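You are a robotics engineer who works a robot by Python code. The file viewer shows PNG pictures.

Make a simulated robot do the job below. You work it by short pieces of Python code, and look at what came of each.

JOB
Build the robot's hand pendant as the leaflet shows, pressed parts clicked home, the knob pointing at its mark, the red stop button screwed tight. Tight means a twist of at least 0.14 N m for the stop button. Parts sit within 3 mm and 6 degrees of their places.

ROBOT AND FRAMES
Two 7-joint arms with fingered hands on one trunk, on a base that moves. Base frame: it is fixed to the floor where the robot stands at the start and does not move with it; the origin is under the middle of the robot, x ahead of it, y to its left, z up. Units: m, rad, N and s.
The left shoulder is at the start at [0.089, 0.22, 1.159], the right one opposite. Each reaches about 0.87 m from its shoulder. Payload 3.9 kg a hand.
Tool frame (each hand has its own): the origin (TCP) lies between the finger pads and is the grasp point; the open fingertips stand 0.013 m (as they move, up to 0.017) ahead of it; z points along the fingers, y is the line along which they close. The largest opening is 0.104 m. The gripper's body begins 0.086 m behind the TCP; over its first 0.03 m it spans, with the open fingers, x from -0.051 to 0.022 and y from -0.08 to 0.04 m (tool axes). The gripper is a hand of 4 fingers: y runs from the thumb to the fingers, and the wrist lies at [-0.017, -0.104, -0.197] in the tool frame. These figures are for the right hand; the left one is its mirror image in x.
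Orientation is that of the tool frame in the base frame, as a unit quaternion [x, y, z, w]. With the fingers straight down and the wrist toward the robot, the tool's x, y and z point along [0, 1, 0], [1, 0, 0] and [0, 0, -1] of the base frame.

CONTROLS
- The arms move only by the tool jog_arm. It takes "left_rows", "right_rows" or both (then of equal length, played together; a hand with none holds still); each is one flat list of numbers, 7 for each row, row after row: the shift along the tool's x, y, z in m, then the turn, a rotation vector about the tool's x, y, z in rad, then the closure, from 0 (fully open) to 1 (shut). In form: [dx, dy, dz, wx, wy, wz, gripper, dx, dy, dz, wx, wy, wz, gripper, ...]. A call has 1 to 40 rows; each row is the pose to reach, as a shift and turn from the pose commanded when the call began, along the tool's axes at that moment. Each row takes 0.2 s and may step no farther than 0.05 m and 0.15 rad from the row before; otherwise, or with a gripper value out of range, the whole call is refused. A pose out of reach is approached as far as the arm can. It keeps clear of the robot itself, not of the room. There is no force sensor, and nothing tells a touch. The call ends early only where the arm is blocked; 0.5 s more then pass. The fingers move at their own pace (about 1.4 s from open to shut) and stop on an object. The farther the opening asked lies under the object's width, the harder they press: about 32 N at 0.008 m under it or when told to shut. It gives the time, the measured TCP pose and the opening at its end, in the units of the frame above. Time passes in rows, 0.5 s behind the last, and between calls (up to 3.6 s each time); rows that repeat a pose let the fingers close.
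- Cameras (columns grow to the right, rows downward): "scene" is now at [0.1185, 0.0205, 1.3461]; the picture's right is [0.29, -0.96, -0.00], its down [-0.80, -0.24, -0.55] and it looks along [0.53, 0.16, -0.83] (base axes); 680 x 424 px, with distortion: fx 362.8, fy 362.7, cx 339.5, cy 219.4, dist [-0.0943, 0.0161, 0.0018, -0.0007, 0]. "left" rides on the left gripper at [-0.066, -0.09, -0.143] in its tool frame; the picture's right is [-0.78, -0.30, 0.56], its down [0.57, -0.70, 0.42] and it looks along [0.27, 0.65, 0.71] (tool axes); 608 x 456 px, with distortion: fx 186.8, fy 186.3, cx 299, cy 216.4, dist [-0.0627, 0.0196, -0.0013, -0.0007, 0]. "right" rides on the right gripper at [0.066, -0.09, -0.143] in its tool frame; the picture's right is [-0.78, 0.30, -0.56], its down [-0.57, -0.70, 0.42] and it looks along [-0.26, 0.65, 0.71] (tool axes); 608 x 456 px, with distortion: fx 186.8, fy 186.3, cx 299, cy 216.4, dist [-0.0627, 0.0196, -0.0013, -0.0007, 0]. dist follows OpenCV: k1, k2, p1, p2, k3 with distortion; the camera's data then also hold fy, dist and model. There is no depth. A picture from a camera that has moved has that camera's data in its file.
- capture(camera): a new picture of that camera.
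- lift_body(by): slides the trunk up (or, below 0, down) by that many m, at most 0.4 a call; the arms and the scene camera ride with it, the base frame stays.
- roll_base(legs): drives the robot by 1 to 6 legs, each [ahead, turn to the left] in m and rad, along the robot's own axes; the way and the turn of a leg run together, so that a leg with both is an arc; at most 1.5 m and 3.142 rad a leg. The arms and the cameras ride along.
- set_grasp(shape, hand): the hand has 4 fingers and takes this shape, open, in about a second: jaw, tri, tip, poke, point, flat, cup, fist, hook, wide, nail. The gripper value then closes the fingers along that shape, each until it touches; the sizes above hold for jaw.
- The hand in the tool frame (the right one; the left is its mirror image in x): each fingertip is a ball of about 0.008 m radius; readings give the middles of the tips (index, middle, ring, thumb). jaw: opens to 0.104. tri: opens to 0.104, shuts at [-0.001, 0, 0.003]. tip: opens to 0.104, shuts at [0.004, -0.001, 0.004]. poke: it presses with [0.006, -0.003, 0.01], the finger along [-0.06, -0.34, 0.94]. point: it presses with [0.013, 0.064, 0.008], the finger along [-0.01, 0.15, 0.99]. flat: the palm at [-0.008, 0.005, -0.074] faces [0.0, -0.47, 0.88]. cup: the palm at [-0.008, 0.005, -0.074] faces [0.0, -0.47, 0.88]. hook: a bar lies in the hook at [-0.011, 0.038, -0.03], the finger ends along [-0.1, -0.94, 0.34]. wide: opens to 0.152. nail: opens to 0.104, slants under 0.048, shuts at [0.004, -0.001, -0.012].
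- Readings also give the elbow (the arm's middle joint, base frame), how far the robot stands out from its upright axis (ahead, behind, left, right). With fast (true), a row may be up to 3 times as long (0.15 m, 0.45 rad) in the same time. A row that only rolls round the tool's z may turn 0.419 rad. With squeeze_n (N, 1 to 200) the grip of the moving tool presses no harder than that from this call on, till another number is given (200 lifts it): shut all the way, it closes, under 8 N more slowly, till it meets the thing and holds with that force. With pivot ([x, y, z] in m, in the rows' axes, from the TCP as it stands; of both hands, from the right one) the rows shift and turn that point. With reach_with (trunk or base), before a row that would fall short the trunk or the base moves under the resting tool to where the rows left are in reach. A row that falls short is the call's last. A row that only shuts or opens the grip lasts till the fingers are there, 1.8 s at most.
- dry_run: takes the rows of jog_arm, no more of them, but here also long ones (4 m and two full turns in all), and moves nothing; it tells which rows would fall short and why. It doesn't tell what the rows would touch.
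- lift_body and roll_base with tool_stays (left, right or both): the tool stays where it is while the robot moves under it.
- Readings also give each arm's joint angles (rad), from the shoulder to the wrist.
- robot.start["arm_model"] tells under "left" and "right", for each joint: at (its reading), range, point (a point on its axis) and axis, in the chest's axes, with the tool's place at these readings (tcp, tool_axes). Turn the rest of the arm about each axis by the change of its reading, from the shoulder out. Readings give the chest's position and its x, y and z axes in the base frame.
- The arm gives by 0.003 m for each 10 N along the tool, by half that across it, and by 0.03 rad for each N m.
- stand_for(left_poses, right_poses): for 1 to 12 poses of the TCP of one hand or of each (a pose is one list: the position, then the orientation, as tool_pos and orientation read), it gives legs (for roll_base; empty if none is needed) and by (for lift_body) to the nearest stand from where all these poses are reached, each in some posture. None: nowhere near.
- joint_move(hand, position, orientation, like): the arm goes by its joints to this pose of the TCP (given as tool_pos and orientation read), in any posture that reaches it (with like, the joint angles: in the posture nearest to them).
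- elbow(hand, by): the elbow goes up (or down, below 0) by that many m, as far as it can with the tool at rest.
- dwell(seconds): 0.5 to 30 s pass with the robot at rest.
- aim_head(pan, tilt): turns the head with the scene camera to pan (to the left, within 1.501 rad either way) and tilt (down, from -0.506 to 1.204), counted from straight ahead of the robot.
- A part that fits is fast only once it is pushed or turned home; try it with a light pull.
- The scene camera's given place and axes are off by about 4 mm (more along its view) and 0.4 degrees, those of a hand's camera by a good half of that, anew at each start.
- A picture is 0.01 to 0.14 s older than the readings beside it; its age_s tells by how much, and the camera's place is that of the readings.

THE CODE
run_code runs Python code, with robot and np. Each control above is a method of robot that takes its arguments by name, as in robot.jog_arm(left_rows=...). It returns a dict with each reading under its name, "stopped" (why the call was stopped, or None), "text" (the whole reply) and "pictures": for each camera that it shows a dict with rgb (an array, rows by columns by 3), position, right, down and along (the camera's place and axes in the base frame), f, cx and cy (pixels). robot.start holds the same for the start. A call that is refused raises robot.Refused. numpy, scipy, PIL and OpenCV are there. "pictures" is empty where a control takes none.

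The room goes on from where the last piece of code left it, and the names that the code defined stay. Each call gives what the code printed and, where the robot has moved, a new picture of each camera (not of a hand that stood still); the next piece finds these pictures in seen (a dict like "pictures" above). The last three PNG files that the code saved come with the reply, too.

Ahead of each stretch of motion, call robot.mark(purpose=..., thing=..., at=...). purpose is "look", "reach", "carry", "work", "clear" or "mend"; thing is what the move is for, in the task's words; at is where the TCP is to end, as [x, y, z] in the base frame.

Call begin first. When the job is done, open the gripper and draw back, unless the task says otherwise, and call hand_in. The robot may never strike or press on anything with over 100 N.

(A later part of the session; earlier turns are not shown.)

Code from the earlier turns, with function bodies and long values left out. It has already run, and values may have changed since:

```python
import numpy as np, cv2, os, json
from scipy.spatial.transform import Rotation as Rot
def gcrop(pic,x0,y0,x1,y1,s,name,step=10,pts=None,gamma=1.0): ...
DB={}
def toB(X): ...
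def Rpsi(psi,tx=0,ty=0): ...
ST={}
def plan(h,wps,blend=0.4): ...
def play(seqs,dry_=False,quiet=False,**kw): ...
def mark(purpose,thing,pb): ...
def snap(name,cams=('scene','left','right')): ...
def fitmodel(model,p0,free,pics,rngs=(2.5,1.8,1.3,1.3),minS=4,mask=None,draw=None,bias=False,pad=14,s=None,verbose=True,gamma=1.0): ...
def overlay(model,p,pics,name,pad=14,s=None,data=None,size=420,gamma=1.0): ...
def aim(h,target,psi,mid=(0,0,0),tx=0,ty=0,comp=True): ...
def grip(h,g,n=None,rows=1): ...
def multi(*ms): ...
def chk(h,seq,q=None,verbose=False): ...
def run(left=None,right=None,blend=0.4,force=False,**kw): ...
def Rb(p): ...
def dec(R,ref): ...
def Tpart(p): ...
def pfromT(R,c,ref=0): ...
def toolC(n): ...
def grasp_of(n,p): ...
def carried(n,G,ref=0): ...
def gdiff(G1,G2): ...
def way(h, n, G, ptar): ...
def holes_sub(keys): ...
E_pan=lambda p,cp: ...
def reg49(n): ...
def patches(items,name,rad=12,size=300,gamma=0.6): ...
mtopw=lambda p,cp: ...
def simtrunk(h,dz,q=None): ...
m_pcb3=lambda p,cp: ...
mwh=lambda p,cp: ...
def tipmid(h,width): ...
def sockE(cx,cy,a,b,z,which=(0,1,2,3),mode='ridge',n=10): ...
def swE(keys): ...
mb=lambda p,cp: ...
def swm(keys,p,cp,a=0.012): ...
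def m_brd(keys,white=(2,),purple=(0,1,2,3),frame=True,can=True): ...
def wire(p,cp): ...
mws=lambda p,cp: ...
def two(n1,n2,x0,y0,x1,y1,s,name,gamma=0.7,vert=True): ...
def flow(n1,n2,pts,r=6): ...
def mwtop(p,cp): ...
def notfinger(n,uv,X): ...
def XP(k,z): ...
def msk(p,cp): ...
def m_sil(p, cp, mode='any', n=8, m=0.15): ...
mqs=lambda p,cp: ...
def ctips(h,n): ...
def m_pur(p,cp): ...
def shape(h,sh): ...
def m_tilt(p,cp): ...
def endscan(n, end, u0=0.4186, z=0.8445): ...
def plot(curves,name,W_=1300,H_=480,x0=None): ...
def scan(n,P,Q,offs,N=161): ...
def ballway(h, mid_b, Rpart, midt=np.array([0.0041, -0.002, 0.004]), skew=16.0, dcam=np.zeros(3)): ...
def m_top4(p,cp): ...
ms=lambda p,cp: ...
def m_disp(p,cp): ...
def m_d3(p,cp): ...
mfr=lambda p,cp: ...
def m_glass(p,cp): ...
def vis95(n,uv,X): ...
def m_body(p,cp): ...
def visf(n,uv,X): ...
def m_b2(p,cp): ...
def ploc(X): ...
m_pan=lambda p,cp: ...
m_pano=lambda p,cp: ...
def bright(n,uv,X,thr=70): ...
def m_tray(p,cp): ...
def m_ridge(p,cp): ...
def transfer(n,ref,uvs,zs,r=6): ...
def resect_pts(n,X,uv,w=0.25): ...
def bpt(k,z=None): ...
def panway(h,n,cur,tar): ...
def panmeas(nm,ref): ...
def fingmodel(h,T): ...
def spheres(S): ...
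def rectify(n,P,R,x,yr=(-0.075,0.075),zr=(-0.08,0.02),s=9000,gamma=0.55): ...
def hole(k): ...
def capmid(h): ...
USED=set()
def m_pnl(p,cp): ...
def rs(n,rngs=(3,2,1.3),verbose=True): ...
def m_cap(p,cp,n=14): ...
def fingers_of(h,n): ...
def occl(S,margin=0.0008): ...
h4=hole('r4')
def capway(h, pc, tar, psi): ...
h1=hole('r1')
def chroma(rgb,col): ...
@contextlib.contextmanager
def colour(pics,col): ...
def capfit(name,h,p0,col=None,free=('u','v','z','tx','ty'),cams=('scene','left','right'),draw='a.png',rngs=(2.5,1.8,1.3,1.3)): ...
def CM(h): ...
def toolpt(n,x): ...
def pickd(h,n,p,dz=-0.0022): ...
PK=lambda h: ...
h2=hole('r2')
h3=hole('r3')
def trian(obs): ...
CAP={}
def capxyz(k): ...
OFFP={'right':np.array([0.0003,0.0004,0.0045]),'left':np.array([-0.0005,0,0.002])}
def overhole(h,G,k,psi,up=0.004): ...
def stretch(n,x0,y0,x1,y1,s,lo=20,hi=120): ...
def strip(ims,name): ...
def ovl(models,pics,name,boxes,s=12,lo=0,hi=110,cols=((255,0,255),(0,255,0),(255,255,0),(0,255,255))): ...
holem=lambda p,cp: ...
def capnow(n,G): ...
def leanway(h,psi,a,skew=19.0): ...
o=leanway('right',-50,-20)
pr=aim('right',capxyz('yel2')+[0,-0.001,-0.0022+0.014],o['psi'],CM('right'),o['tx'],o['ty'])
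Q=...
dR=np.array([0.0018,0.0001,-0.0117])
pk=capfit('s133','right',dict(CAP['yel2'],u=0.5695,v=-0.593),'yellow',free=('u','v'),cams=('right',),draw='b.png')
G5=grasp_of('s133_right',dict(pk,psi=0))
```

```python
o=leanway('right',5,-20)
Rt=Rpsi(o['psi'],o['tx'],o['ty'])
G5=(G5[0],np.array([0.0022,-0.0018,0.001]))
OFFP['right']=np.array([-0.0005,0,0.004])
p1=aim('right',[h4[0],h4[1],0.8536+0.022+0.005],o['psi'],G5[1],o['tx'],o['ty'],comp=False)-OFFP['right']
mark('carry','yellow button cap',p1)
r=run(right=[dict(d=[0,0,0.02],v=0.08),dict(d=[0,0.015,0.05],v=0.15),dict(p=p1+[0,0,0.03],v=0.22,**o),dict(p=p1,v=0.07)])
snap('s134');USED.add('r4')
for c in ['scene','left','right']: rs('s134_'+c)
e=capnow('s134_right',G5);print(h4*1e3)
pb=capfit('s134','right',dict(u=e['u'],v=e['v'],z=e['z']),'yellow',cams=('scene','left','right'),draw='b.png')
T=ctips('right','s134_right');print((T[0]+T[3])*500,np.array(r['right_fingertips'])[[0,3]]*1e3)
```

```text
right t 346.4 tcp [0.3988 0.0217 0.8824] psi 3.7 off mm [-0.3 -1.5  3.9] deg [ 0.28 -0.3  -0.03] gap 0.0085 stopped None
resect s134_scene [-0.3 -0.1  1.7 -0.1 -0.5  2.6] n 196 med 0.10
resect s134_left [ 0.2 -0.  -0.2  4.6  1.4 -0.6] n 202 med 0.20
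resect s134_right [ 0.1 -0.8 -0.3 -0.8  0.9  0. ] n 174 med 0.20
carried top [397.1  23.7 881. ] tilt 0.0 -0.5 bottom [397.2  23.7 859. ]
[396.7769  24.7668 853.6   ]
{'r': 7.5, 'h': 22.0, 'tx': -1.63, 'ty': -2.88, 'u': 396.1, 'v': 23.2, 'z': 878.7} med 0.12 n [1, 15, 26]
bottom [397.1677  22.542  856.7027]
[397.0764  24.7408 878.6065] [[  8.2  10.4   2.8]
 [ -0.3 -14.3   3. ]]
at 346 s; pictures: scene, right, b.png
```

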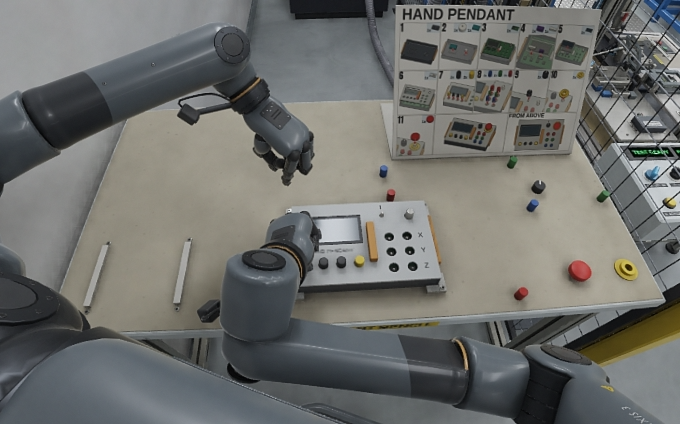

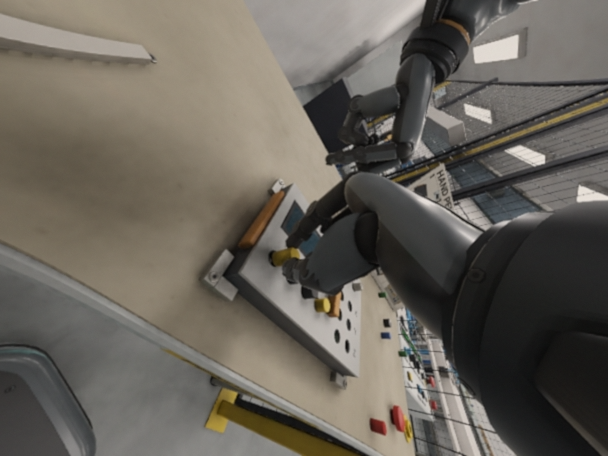

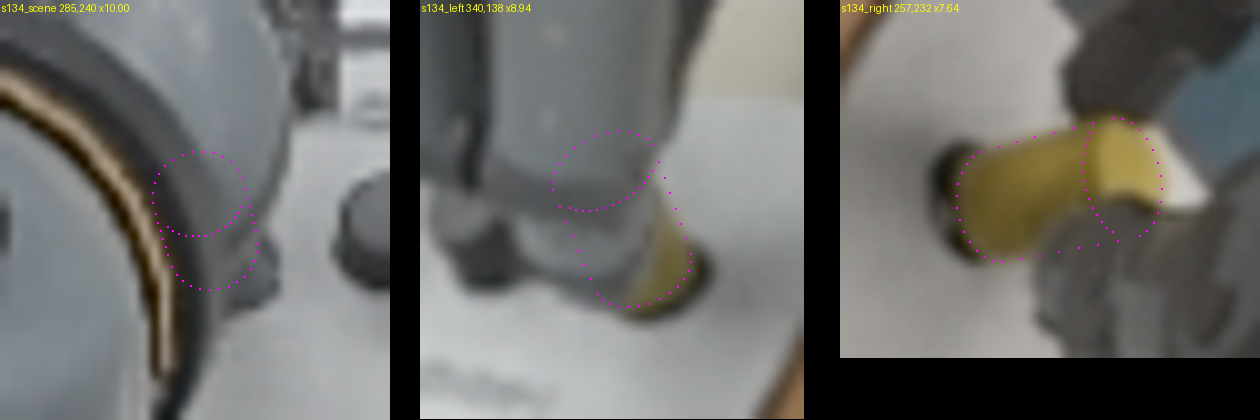

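```python
def capfit2(name,h,p0,col,cams=('left','right'),free=('u','v','z','tx','ty'),rngs=(2.2,1.6,1.2,1.2),draw='b.png',r=0.0075,margin=0.0003):
    pics=[name+'_'+c for c in cams];mk=occl(fingers_of(h,name+'_'+h),margin)
    p0=dict(dict(r=r,h=0.022,tx=0,ty=0),**p0);p0['_top']='any'
    with colour(pics,col):p=fitmodel(m_cap,p0,list(free),pics,mask=mk,rngs=rngs,minS=3)
    p['_b']=np.array([p['u'],p['v'],p['z']])-Rb(dict(p,psi=0))[:,2]*p['h'];print('   bottom',np.round(p['_b']*1e3,1))
    if draw:overlay(m_cap,p,pics,draw,gamma=0.7,size=600)
    return p
for z0,tx in((0.879,0),(0.881,0),(0.881,6),(0.879,6),(0.880,10)):
    q=capfit2('s134','right',dict(u=0.3965,v=0.0232+(z0-0.8787)*0.8-tx*0.0001,z=z0,tx=tx),'yellow',draw='b.png' if (z0,tx)==(0.881,6) else None)
q=capfit2('s133','right',dict(u=0.5667,v=-0.5957,z=0.8427),'yellow',cams=('right',),free=('u','v','tx','ty'),draw=None)
q=capfit2('s132','right',dict(u=0.5698,v=-0.593,z=0.8427),'yellow',cams=('right',),free=('u','v','tx','ty','r'),draw=None)
```

```text
{'r': 7.5, 'h': 22.0, 'tx': 3.22, 'ty': 5.38, 'u': 399.3, 'v': 21.0, 'z': 877.1} med 0.14 n [15, 35]
   bottom [397.3  22.2 855.3]
{'r': 7.5, 'h': 22.0, 'tx': 3.37, 'ty': 5.16, 'u': 399.2, 'v': 21.0, 'z': 877.2} med 0.12 n [15, 35]
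   bottom [397.3  22.2 855.3]
{'r': 7.5, 'h': 22.0, 'tx': 3.2, 'ty': 5.18, 'u': 399.3, 'v': 21.0, 'z': 877.2} med 0.16 n [15, 35]
   bottom [397.3  22.2 855.3]
{'r': 7.5, 'h': 22.0, 'tx': 3.04, 'ty': 5.27, 'u': 399.3, 'v': 21.1, 'z': 877.2} med 0.15 n [15, 36]
   bottom [397.2  22.2 855.3]
{'r': 7.5, 'h': 22.0, 'tx': 3.23, 'ty': 5.37, 'u': 399.3, 'v': 21.0, 'z': 877.1} med 0.14 n [15, 35]
   bottom [397.3  22.2 855.3]
{'r': 7.5, 'h': 22.0, 'tx': -3.84, 'ty': 3.83, 'u': 567.8, 'v': -594.7, 'z': 842.7} med 0.11 n [30]
   bottom [ 566.4 -596.2  820.8]
{'r': 7.3, 'h': 22.0, 'tx': -4.81, 'ty': 0.23, 'u': 570.0, 'v': -592.1, 'z': 842.7} med 0.10 n [42]
   bottom [ 569.9 -593.9  820.8]
at 346 s; pictures: b.png
```

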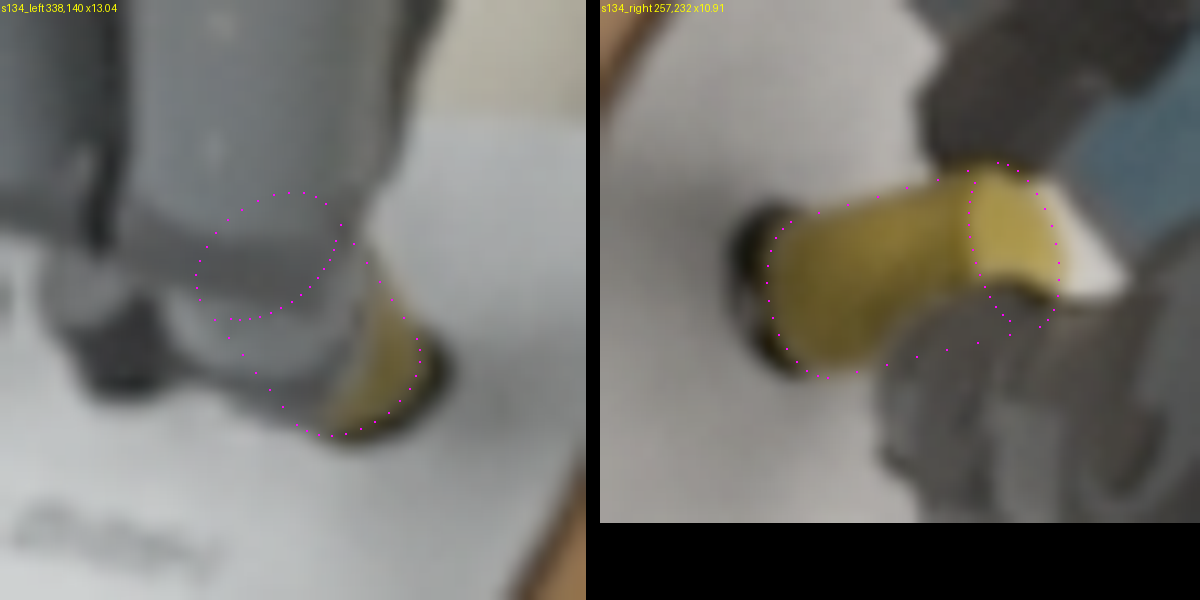

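```python
G5=grasp_of('s134_right',dict(u=0.3988,v=0.0214,z=0.8775,psi=0,tx=3,ty=4))
p=ST['right'][:3]+[-0.0004,0.0022,-0.0042]
mark('carry','yellow button cap',p)
r=run(right=[dict(d=[-0.0004,0.0022,-0.0002],v=0.01),dict(p=p,v=0.008)])
snap('s135',('left','right'))
for c in ['left','right']: rs('s135_'+c)
e=capnow('s135_right',G5)
ovl([(m_cap,e),(holem,dict(c=h4))],['s135_right','s135_left'],'a.png',[(262,235,307,280),(340,140,385,185)],s=14,hi=170)
```

```text
right t 348.0 tcp [0.3981 0.0246 0.878 ] psi 3.8 off mm [-0.5 -0.8  3.7] deg [ 0.4  -0.47  0.1 ] gap 0.0085 stopped None
resect s135_left [ 0.1 -0.  -0.   4.5  1.7 -0.6] n 203 med 0.21
resect s135_right [ 0.  -1.9 -0.3 -3.3  0.2 -0.9] n 169 med 0.21
carried top [398.8  25.1 874.2] tilt 3.1 4.0 bottom [397.2  26.3 852.3]
at 348 s; pictures: scene, right, a.png
```

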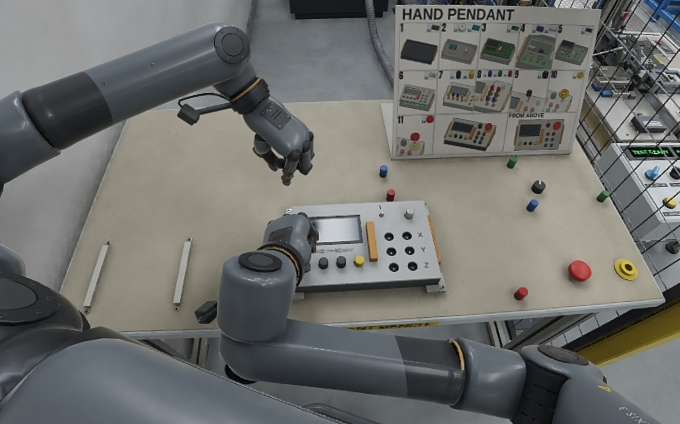

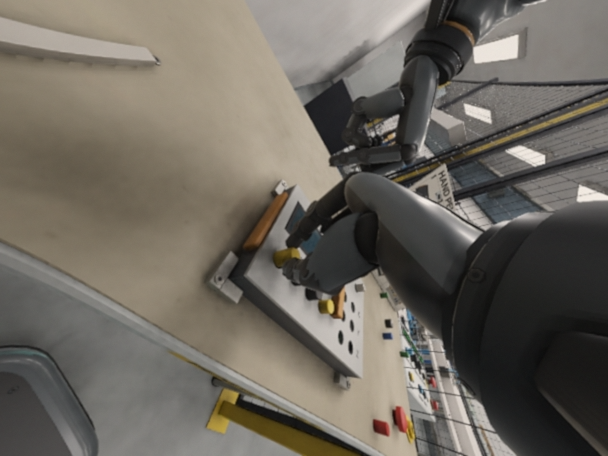

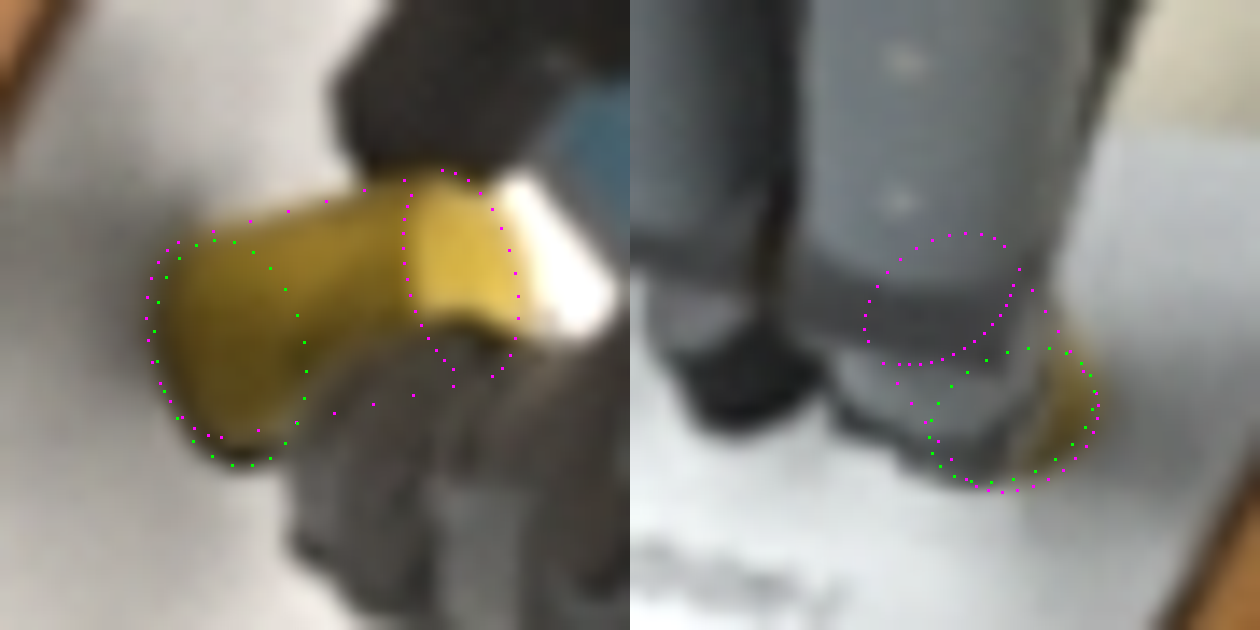

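```python
p=ST['right'][:3]+[-0.0007,-0.0007,-0.0035]
mark('carry','yellow button cap',p+[0,0,-0.003])
r=run(right=[dict(d=[-0.0007,-0.0007,-0.0005],v=0.01),dict(p=p,v=0.01)])
zr=toB(np.array(r['right_tool_pos']))[2]-ST['right'][2]
if zr<0.0052:
    r=run(right=[dict(d=[-0.0005,0,-0.003],v=0.012)])
snap('s136',('left','right'))
for c in ['left','right']: rs('s136_'+c)
e=capnow('s136_right',G5)
ovl([(m_cap,e),(holem,dict(c=h4))],['s136_right','s136_left'],'a.png',[(262,235,307,280),(340,140,385,185)],s=14,hi=170)
```

```text
right t 349.2 tcp [0.3975 0.0237 0.8778] psi 3.5 off mm [-0.5 -1.   7. ] deg [ 0.56 -0.69 -0.11] gap 0.0085 stopped None
resect s136_left [ 0.  -0.  -0.   4.6  2.2 -0.5] n 202 med 0.21
resect s136_right [-0.2 -1.4 -0.1 -3.6  0.1 -0.4] n 165 med 0.21
carried top [398.1  24.2 873.3] tilt 3.2 3.8 bottom [396.6  25.5 851.3]
at 349 s; pictures: scene, a.png
```

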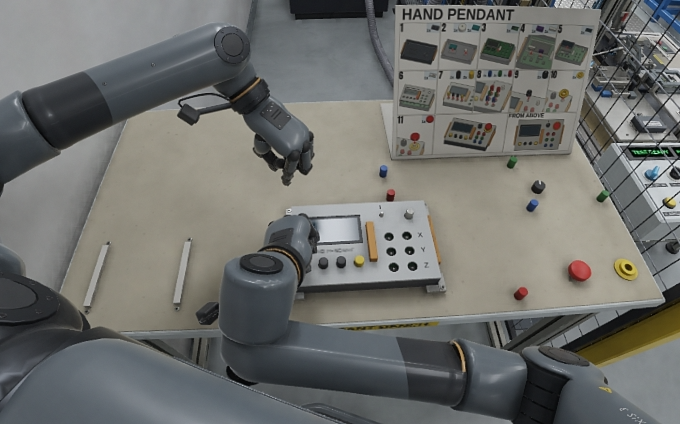

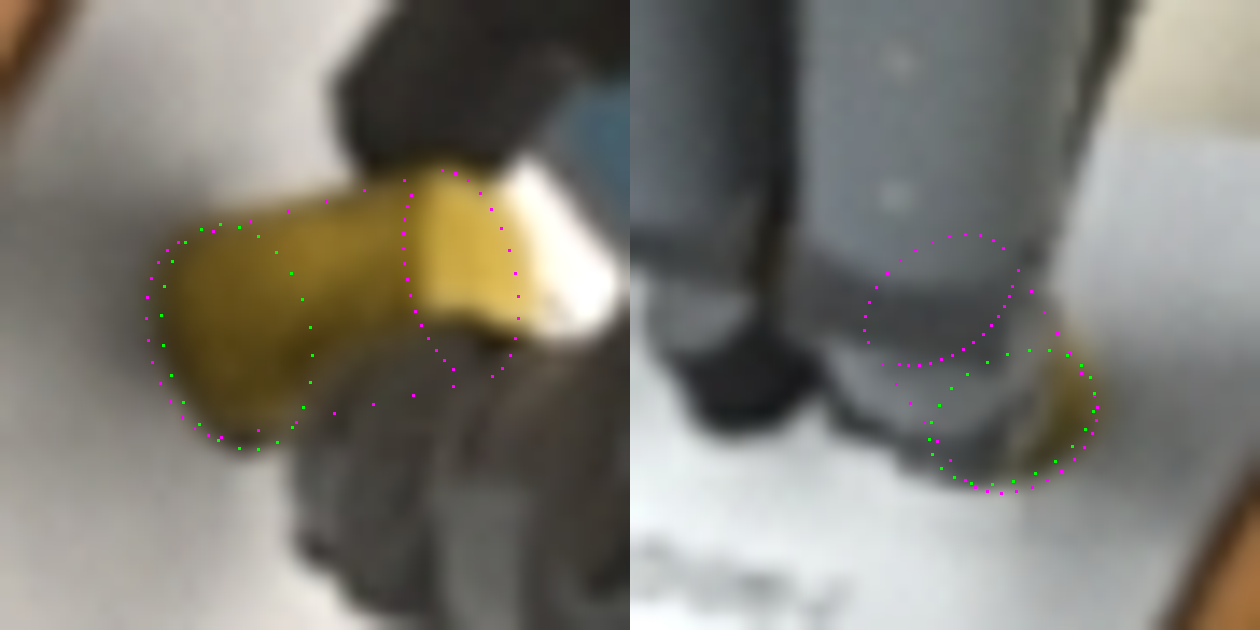

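```python
for tx in(0,6):
    q=capfit2('s136','right',dict(u=0.3985,v=0.025,z=0.8754,tx=tx,ty=3),'yellow',free=('u','v','tx','ty'),r=0.0074)
q=capfit2('s136','right',dict(u=0.3985,v=0.025,z=0.8754,tx=3,ty=3),'yellow',free=('u','v','z','tx','ty'),r=0.0074,draw=None)
print(h4*1e3)
ovl([(m_cap,q),(holem,dict(c=h4))],['s136_right','s136_left'],'a.png',[(262,235,307,280),(340,140,385,185)],s=14,hi=170)
```

```text
{'r': 7.4, 'h': 22.0, 'tx': 3.67, 'ty': 3.06, 'u': 397.6, 'v': 24.8, 'z': 875.4} med 0.11 n [12, 36]
   bottom [396.4  26.2 853.5]
{'r': 7.4, 'h': 22.0, 'tx': 3.87, 'ty': 2.89, 'u': 397.5, 'v': 24.7, 'z': 875.4} med 0.13 n [12, 36]
   bottom [396.4  26.2 853.5]
{'r': 7.4, 'h': 22.0, 'tx': 4.53, 'ty': 3.25, 'u': 397.8, 'v': 24.3, 'z': 875.0} med 0.13 n [12, 36]
   bottom [396.6  26.1 853.1]
[396.7769  24.7668 853.6   ]
at 349 s; pictures: b.png, a.png
```

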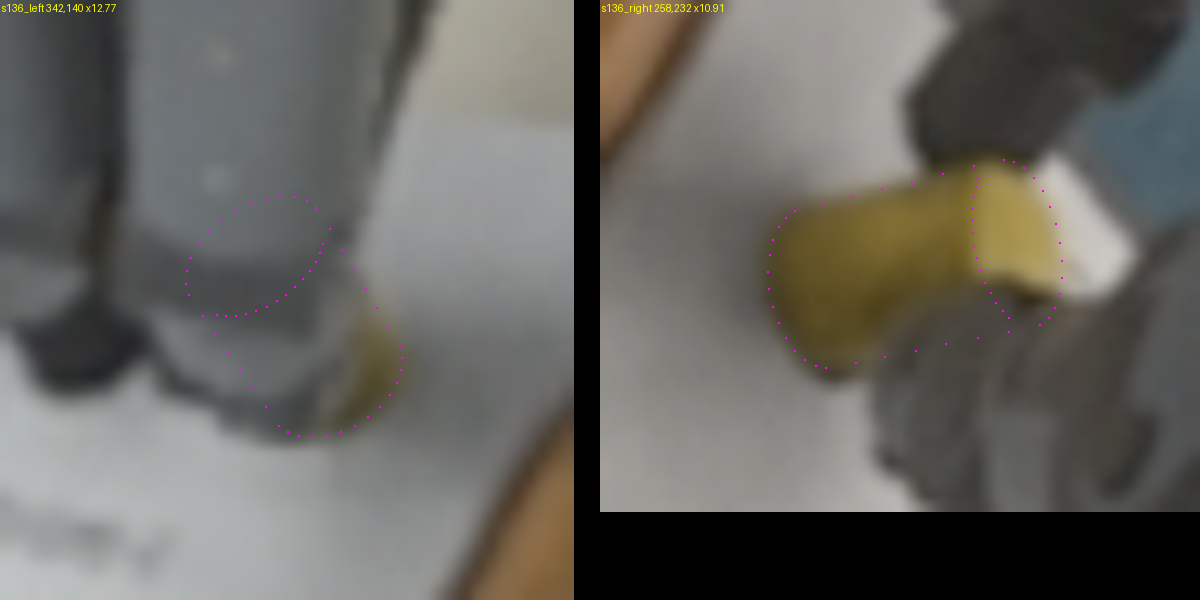

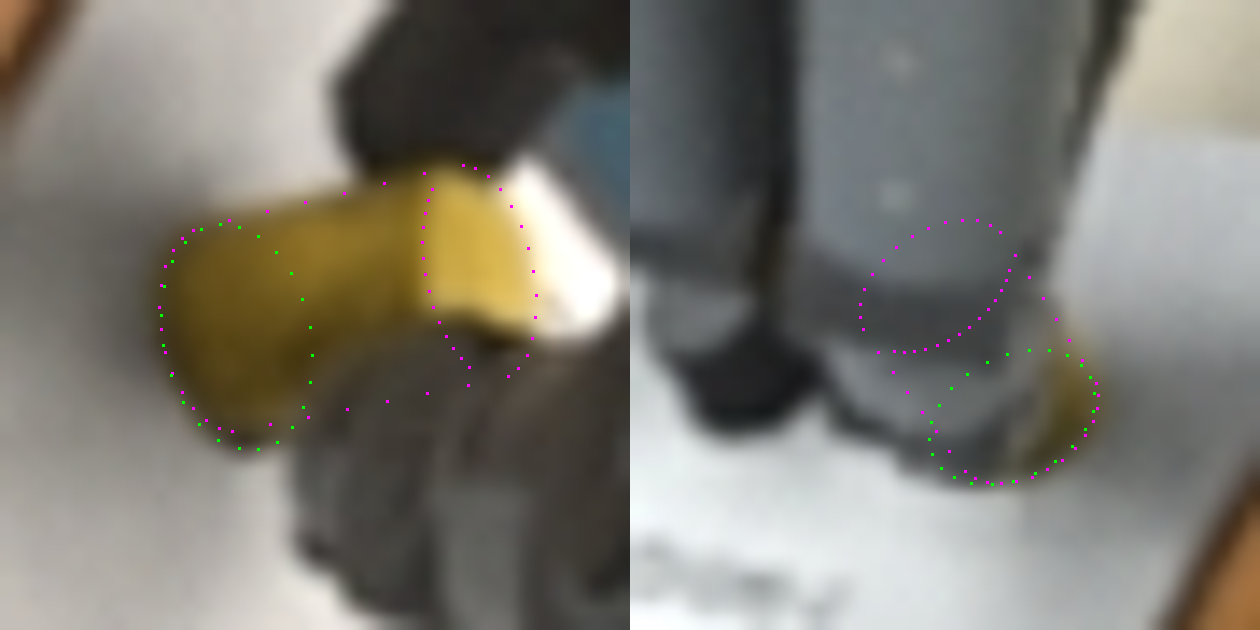

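```python
p0=ST['right'][:3].copy()
mark('mend','yellow button cap',p0+[0,-0.0015,-0.003])
r=run(right=[dict(p=p0+[0,0,0.0028],v=0.012),dict(p=p0+[0,-0.0016,0.0026],v=0.004),dict(p=p0+[0,-0.0014,-0.0003],v=0.008)],blend=0.2)
zr=toB(np.array(r['right_tool_pos']))[2]-ST['right'][2]
if zr<0.0052:
    r=run(right=[dict(d=[0,0.0003,-0.004],v=0.012)])
snap('s137',('left','right'))
for c in ['left','right']: rs('s137_'+c)
e=capnow('s137_right',G5)
ovl([(m_cap,e),(holem,dict(c=h4))],['s137_right','s137_left'],'a.png',[(262,235,307,280),(340,140,385,185)],s=14,hi=170)
```

```text
right t 350.6 tcp [0.3972 0.0221 0.8783] psi 3.5 off mm [-0.7 -1.2  7.8] deg [ 0.56 -0.69 -0.11] gap 0.0085 stopped None
resect s137_left [ 0.1 -0.  -0.1  4.4  1.7 -0.3] n 201 med 0.20
resect s137_right [-0.7 -1.9 -0.1 -3.2 -0.5 -1.4] n 165 med 0.20
carried top [397.9  23.2 872.9] tilt 3.2 3.8 bottom [396.4  24.5 851. ]
at 351 s; pictures: scene, a.png
```

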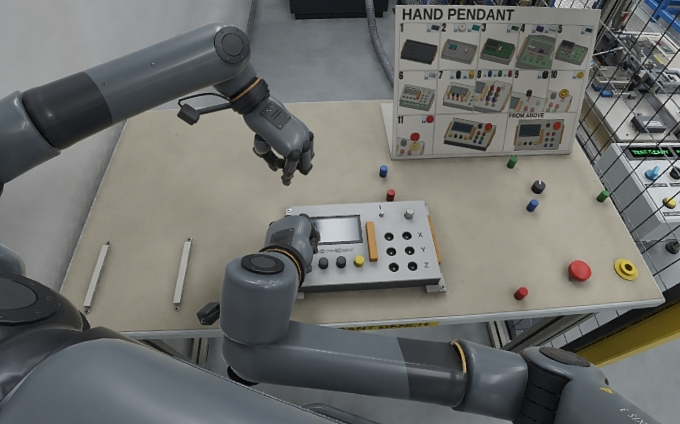

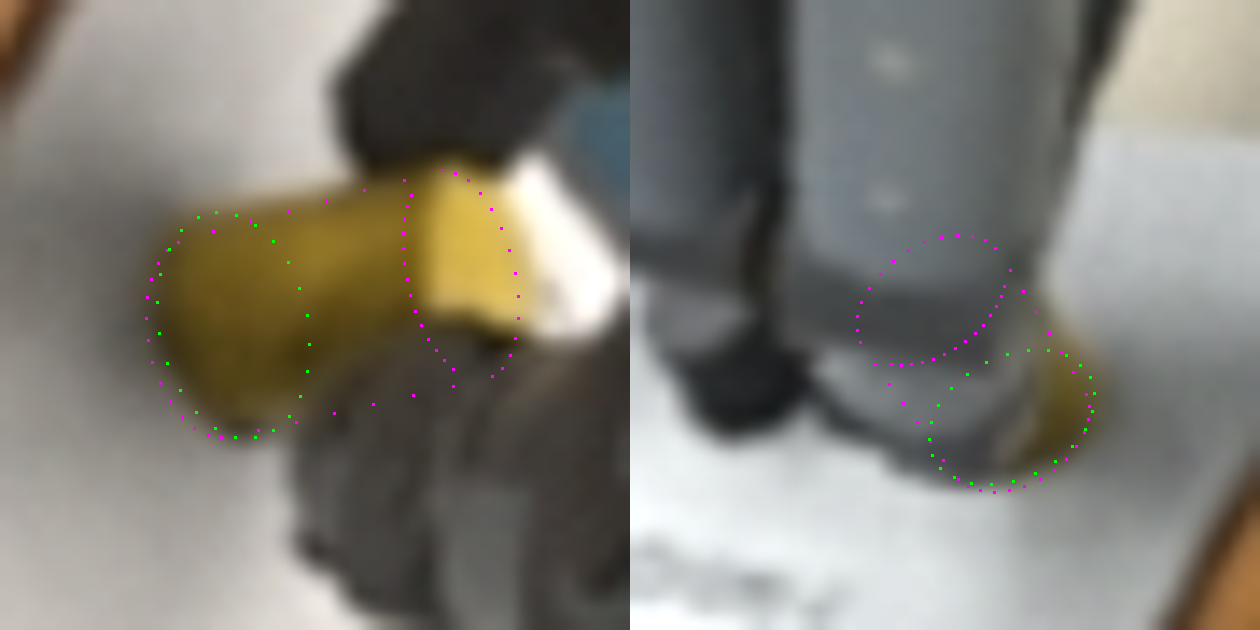

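```python
for tx in(4,9):
    q=capfit2('s137','right',dict(u=0.3975,v=0.0235,z=0.8752,tx=tx,ty=2),'yellow',free=('u','v','tx','ty'),r=0.0075,draw=None)
def chro(n,x0,y0,x1,y1,s,col='yellow'):
    with colour([n],col):return stretch(n,x0,y0,x1,y1,s,60,200)
with colour(['s137_right','s137_left'],'yellow'):
    ovl([(m_cap,q),(holem,dict(c=h4))],['s137_right','s137_left'],'a.png',[(262,235,307,280),(340,140,385,185)],s=14,lo=60,hi=200)
ovl([(holem,dict(c=h4))],['s131_right','s131_left','s132_scene'],'b.png',[(252,232,282,262),(350,155,380,185),(290,250,320,280)],s=14,hi=200)
```

```text
{'r': 7.5, 'h': 22.0, 'tx': 7.27, 'ty': -0.09, 'u': 396.6, 'v': 23.3, 'z': 875.2} med 0.21 n [14, 33]
   bottom [396.6  26.1 853.4]
{'r': 7.5, 'h': 22.0, 'tx': 7.18, 'ty': 0.0, 'u': 396.6, 'v': 23.3, 'z': 875.2} med 0.23 n [14, 32]
   bottom [396.6  26.1 853.4]
at 351 s; pictures: a.png, b.png
```

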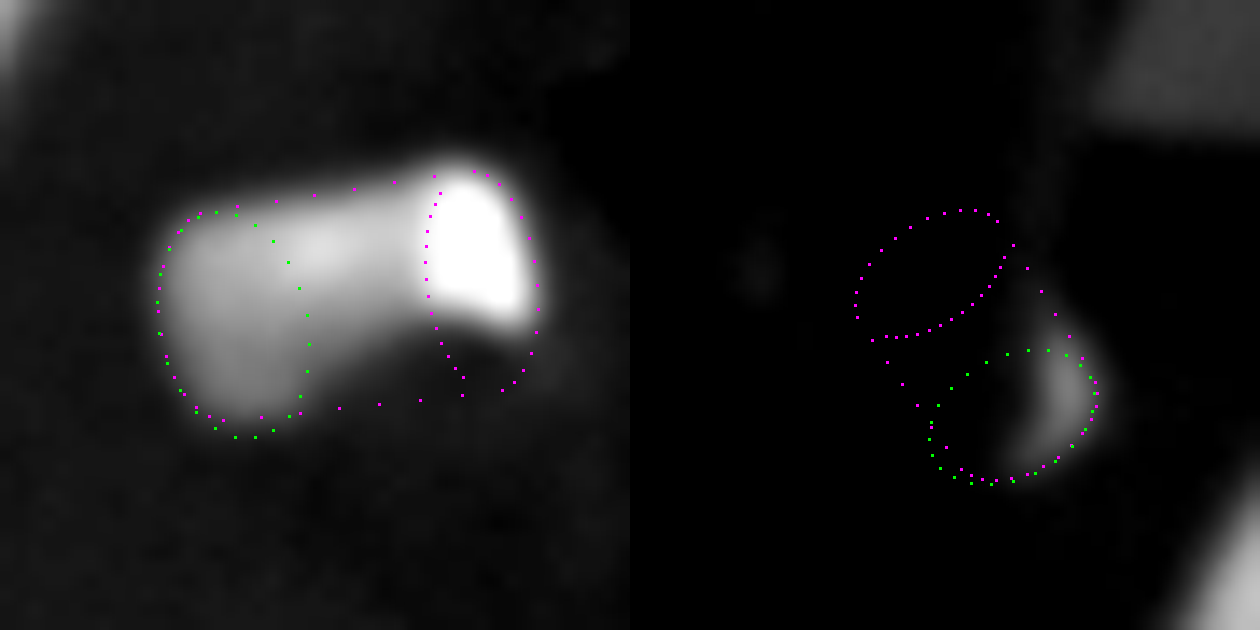

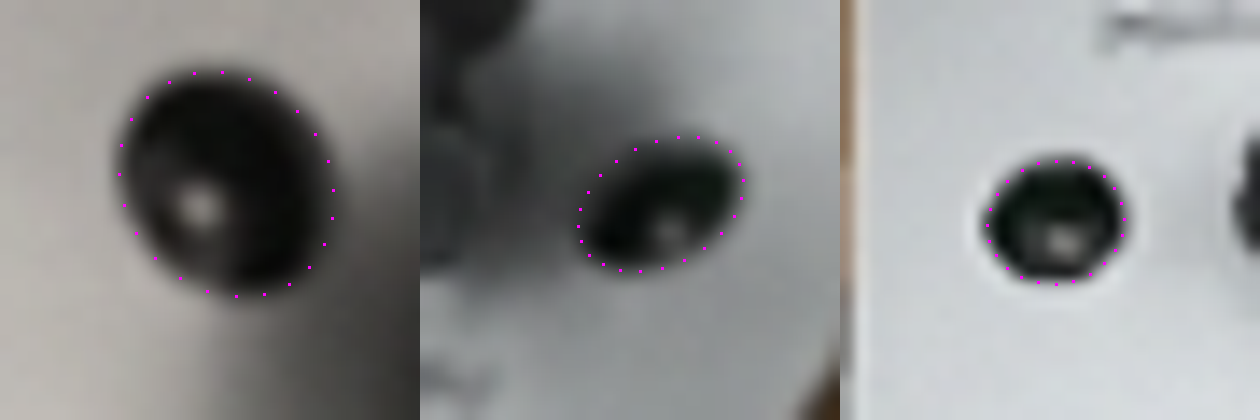

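```python
p0=ST['right'][:3].copy()
mark('mend','yellow button cap',p0+[0,-0.0012,0.0052])
r=run(right=[dict(p=p0+[0,0,0.0052],v=0.015),dict(p=p0+[0,-0.0012,0.0052],v=0.004)],blend=0.2)
snap('s138',('left','right'))
for c in ['left','right']: rs('s138_'+c)
e=capnow('s138_right',G5)
for z in (0.8755,0.8765):q=capfit2('s138','right',dict(u=0.3966,v=0.0225,z=z,tx=6,ty=1),'yellow',free=('u','v','tx','ty'),r=0.0075,draw=None)
q=capfit2('s138','right',dict(u=0.3966,v=0.0225,z=0.876,tx=6,ty=1),'yellow',r=0.0075,draw=None)
ovl([(m_cap,q),(holem,dict(c=h4))],['s138_right','s138_left'],'a.png',[(262,235,307,280),(340,140,385,185)],s=14,hi=170)
```

```text
right t 351.8 tcp [0.398  0.0222 0.88  ] psi 3.7 off mm [0.1 0.1 4.3] deg [ 0.18 -0.39 -0.09] gap 0.0084 stopped None
resect s138_left [ 0.  -0.  -0.1  4.8  1.9 -0.5] n 201 med 0.21
resect s138_right [-0.3 -1.5 -0.1 -1.7 -0.7 -0.4] n 169 med 0.24
carried top [398.1  22.3 874.9] tilt 3.0 4.1 bottom [396.5  23.4 852.9]
{'r': 7.5, 'h': 22.0, 'tx': 3.29, 'ty': 0.68, 'u': 397.3, 'v': 22.0, 'z': 875.5} med 0.20 n [13, 34]
   bottom [397.1  23.3 853.5]
{'r': 7.5, 'h': 22.0, 'tx': 2.31, 'ty': -0.68, 'u': 396.2, 'v': 22.9, 'z': 876.5} med 0.20 n [12, 34]
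   bottom [396.5  23.8 854.5]
{'r': 7.5, 'h': 22.0, 'tx': 3.32, 'ty': 0.85, 'u': 397.4, 'v': 22.1, 'z': 875.5} med 0.19 n [13, 34]
   bottom [397.   23.3 853.5]
at 352 s; pictures: scene, a.png
```

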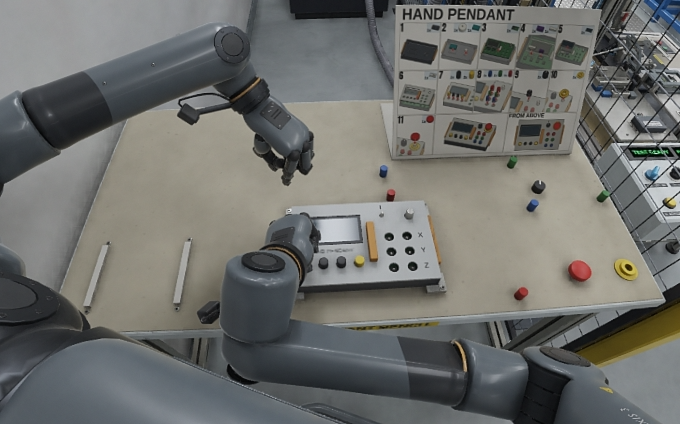

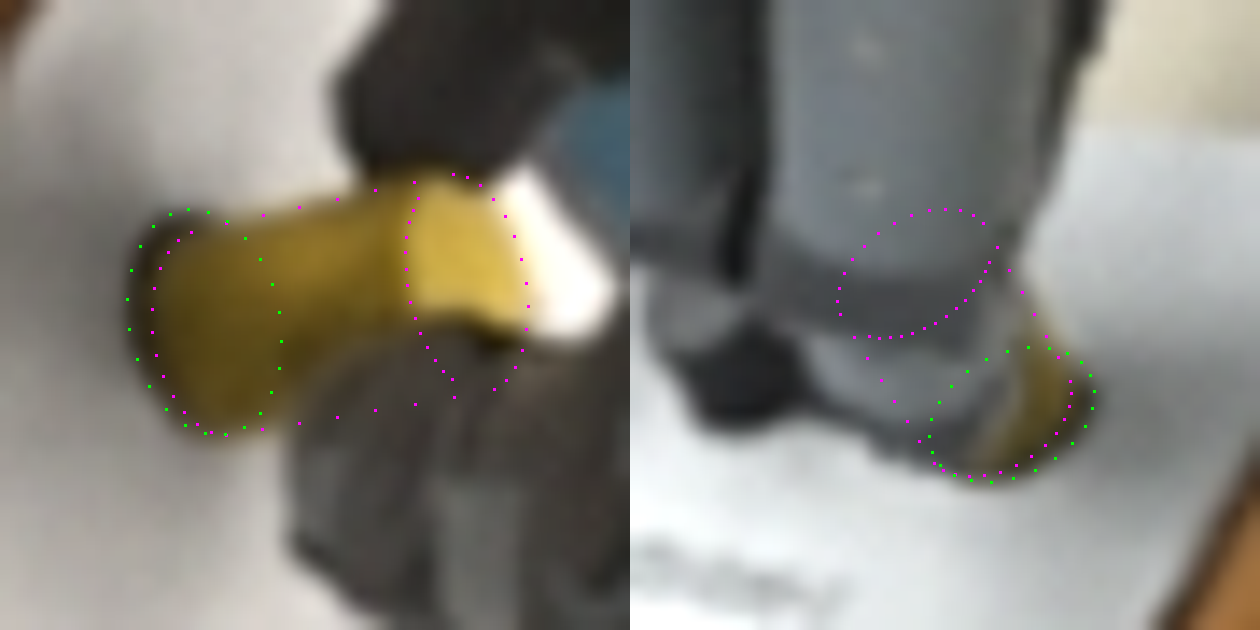

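```python
def feel(h,c,z0,z1,rad=0.001,n=8,a0=0):
    # c: commanded uv of the centre; sinks from z0 to z1 while circling once
    s=ST[h].copy();rows=[]
    def add(u,v,z):
        x=s.copy();x[:3]=u,v,z;rows.append(x)
    add(c[0],c[1],s[2]);add(c[0],c[1],(s[2]+z0)/2);add(c[0],c[1],z0)
    for i in range(n):
        a=np.radians(a0)+2*np.pi*i/(n-1);add(c[0]+rad*np.cos(a),c[1]+rad*np.sin(a),z0+(z1-z0)*(i+1)/n)
    add(c[0],c[1],z1)
    return np.array(rows)
p0=ST['right'][:3].copy()
mark('mend','yellow button cap',p0+[0,0.0011,-0.004])
sq=feel('right',p0[:2]+[0,0.0011],p0[2]-0.0017,p0[2]-0.003,a0=90)
x=sq[-1].copy();x[2]-=0.0015
r=play({'right':np.vstack([sq,x])})
snap('s139',('left','right'))
for c in ['left','right']: rs('s139_'+c)
e=capnow('s139_right',G5)
ovl([(m_cap,e),(holem,dict(c=h4))],['s139_right','s139_left'],'a.png',[(262,235,307,280),(340,140,385,185)],s=14,hi=170)
```

```text
right t 354.9 tcp [0.397  0.0213 0.8758] psi 3.7 off mm [-1.  -1.9  4.6] deg [ 0.27 -0.32 -0.09] gap 0.0084 stopped None
resect s139_left [ 0.1 -0.  -0.2  4.4  1.7 -0.4] n 201 med 0.21
resect s139_right [-1.  -1.1 -0.6 -1.   0.1 -0.3] n 167 med 0.21
carried top [397.   22.7 870.1] tilt 3.0 4.0 bottom [395.4  23.9 848.2]
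at 355 s; pictures: scene, right, a.png
```

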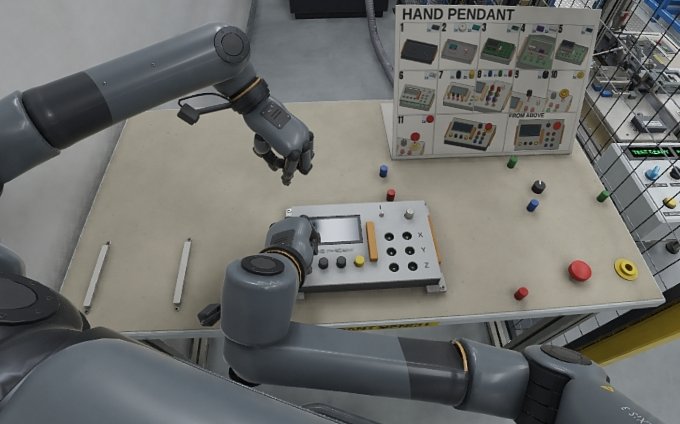

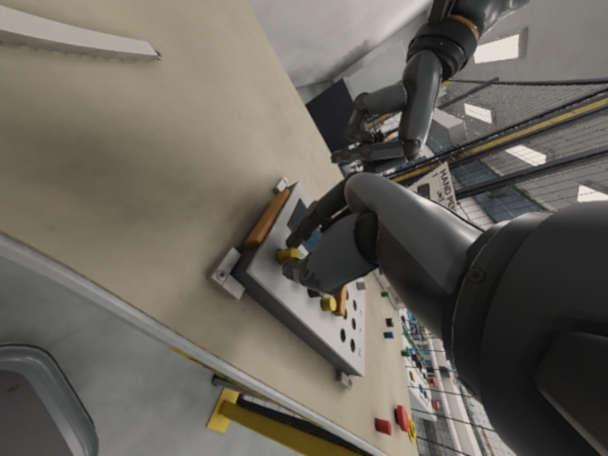

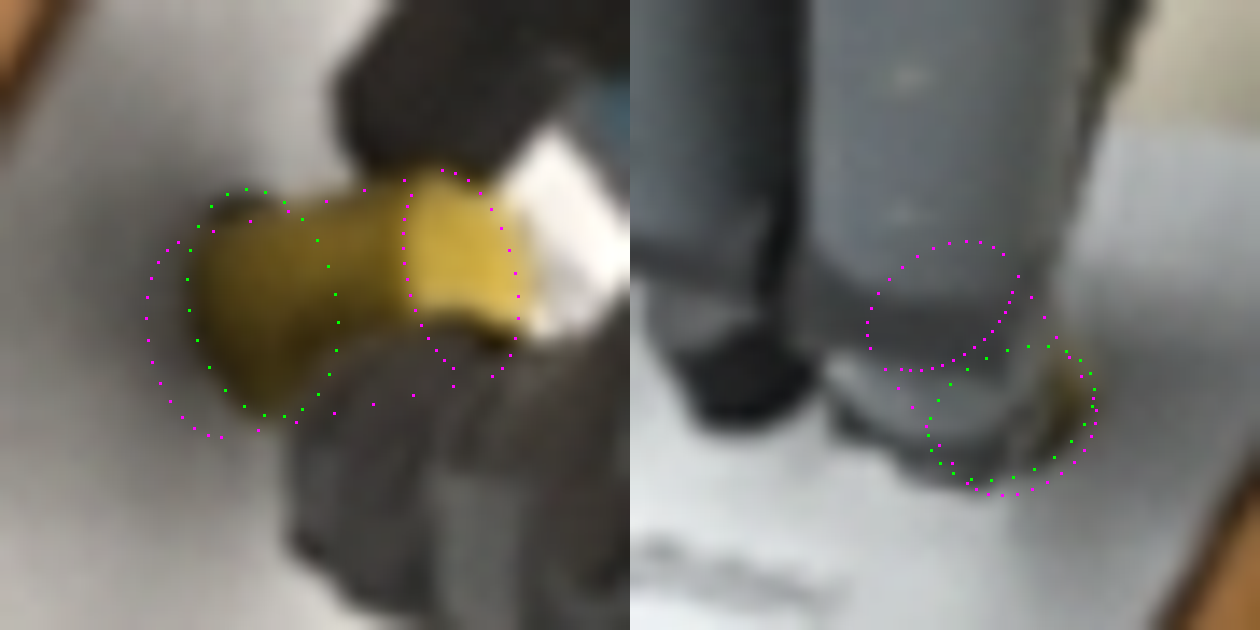

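```python
p=ST['right'][:3]+[0.0003,0.001,-0.0028]
mark('carry','yellow button cap',p)
r=run(right=[dict(p=p,v=0.012)])
mark('clear','yellow button cap',p+[0,0,0.025])
r=grip('right',0.79)
pr=aim('right',[h1[0],h1[1]-0.0003+0.001,0.8650],5,CM('right'),comp=False)-OFFP['right']
mark('reach','yellow button cap',pr)
r=run(right=[dict(d=[0,0,0.024],v=0.08),dict(p=pr+[0,0,0.026],psi=5,tx=0,ty=0,v=0.15),dict(p=pr,v=0.05)])
snap('s140',('left','right'))
for c in ['left','right']: rs('s140_'+c)
print(ctips('right','s140_right')[[0,3]]*1e3,toolpt('s140_right',CM('right'))*1e3,h1*1e3)
```

```text
right t 355.8 tcp [0.3975 0.0238 0.8729] psi 3.7 off mm [-0.8 -0.4  4.5] deg [ 0.18 -0.39 -0.09] gap 0.0085 stopped None
right t 357.3 tcp [0.3975 0.0241 0.873 ] psi 3.7 off mm [-0.7 -0.1  4.6] deg [ 0.27 -0.32 -0.09] gap 0.0228 stopped None
[[  7.9  17.7   4.8]
 [-10.9  -3.7 -46.4]
 [-30.4  -7.2 -54.7]
 [  0.6 -19.7   3.1]]
right t 359.7 tcp [ 0.3994 -0.0705  0.8676] psi 5.3 off mm [-0.4 -2.5  3.4] deg [ 0.37 -0.3   0.26] gap 0.0228 stopped None
resect s140_left [ 0.3 -1.1 -0.7  0.4  0.8 -0.8] n 162 med 0.20
resect s140_right [-1.5 -1.1 -0.3 -2.5 -0.2  0.1] n 141 med 0.12
[[415.7875 -57.9835 863.2581]
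 [379.1983 -68.6489 864.815 ]] [397.0475 -63.9629 864.7821] [397.5374 -65.2086 853.6   ]
at 360 s; pictures: scene, right
```

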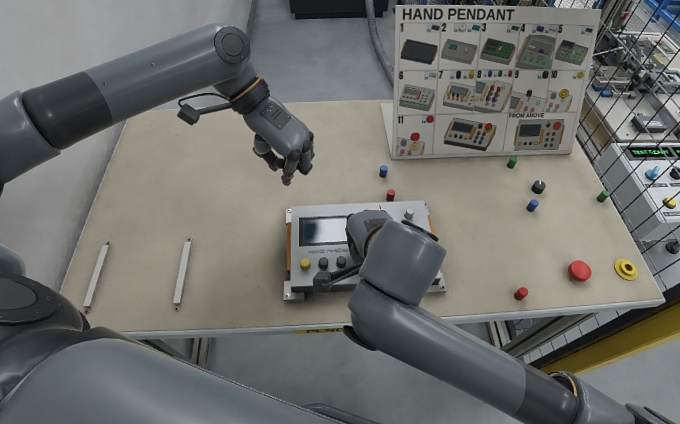

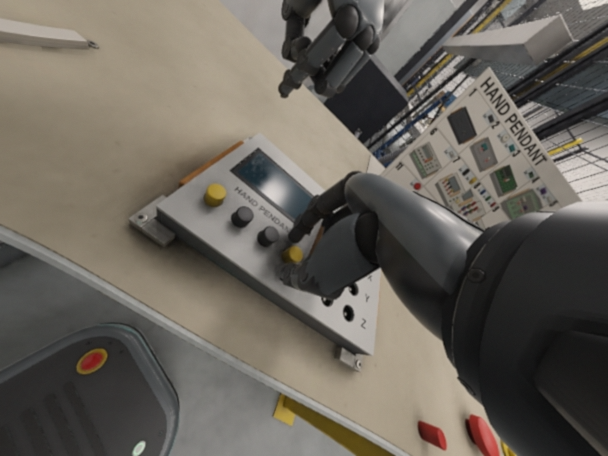

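```python
mark('work','yellow button cap',ST['right'][:3]+[0,0,0.007])
r=grip('right',1.0,3)
snap('s141',('right',))
r=run(right=[dict(d=[0,0,0.007],v=0.015)])
print(np.array(r['right_fingertips'])[[0,3]]*1e3)
snap('s142',('left','right'))
for n in ['s141_right','s142_left','s142_right']: rs(n)
print(ctips('right','s142_right')[[0,3]]*1e3)
q=capfit2('s142','right',dict(u=h1[0],v=h1[1],z=0.866,h=0.0125),'yellow',cams=('right',),free=('z',),draw=None)
two('s141_right','s142_right',265,235,315,280,11,'c.png',vert=False,gamma=0.55)
```

```text
right t 360.8 tcp [ 0.399  -0.0704  0.8675] psi 5.3 off mm [-0.8 -2.4  3.3] deg [ 0.3  -0.21  0.26] gap 0.0141 stopped None
[[  8.6  13.2   3.9]
 [-11.4  -3.4 -47.9]
 [-29.6  -6.9 -56.4]
 [  0.5 -15.4   3.3]]
right t 362.1 tcp [ 0.398  -0.0687  0.8753] psi 5.3 off mm [-1.9 -0.6  4.1] deg [ 0.44 -0.39  0.26] gap 0.0076 stopped None
[[  7.4   9.8   3.4]
 [ -0.2 -10.8   3.2]]
resect s141_right [-1.5 -1.1 -0.3 -2.3 -0.2  0.2] n 144 med 0.12
resect s142_left [ 0.4 -0.9 -0.7  1.3  0.8 -2.5] n 178 med 0.20
resect s142_right [-0.2 -3.2  0.7 -3.2 -0.2 -0.2] n 154 med 0.18
[[408.1553 -58.4095 872.5978]
 [388.3303 -67.8501 872.6826]]
{'r': 7.5, 'h': 12.5, 'tx': 0.0, 'ty': 0.0, 'u': 397.5, 'v': -65.2, 'z': 866.1} med 0.40 n [21]
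   bottom [397.5 -65.2 853.6]
at 362 s; pictures: scene, right, t.png, c.png
```

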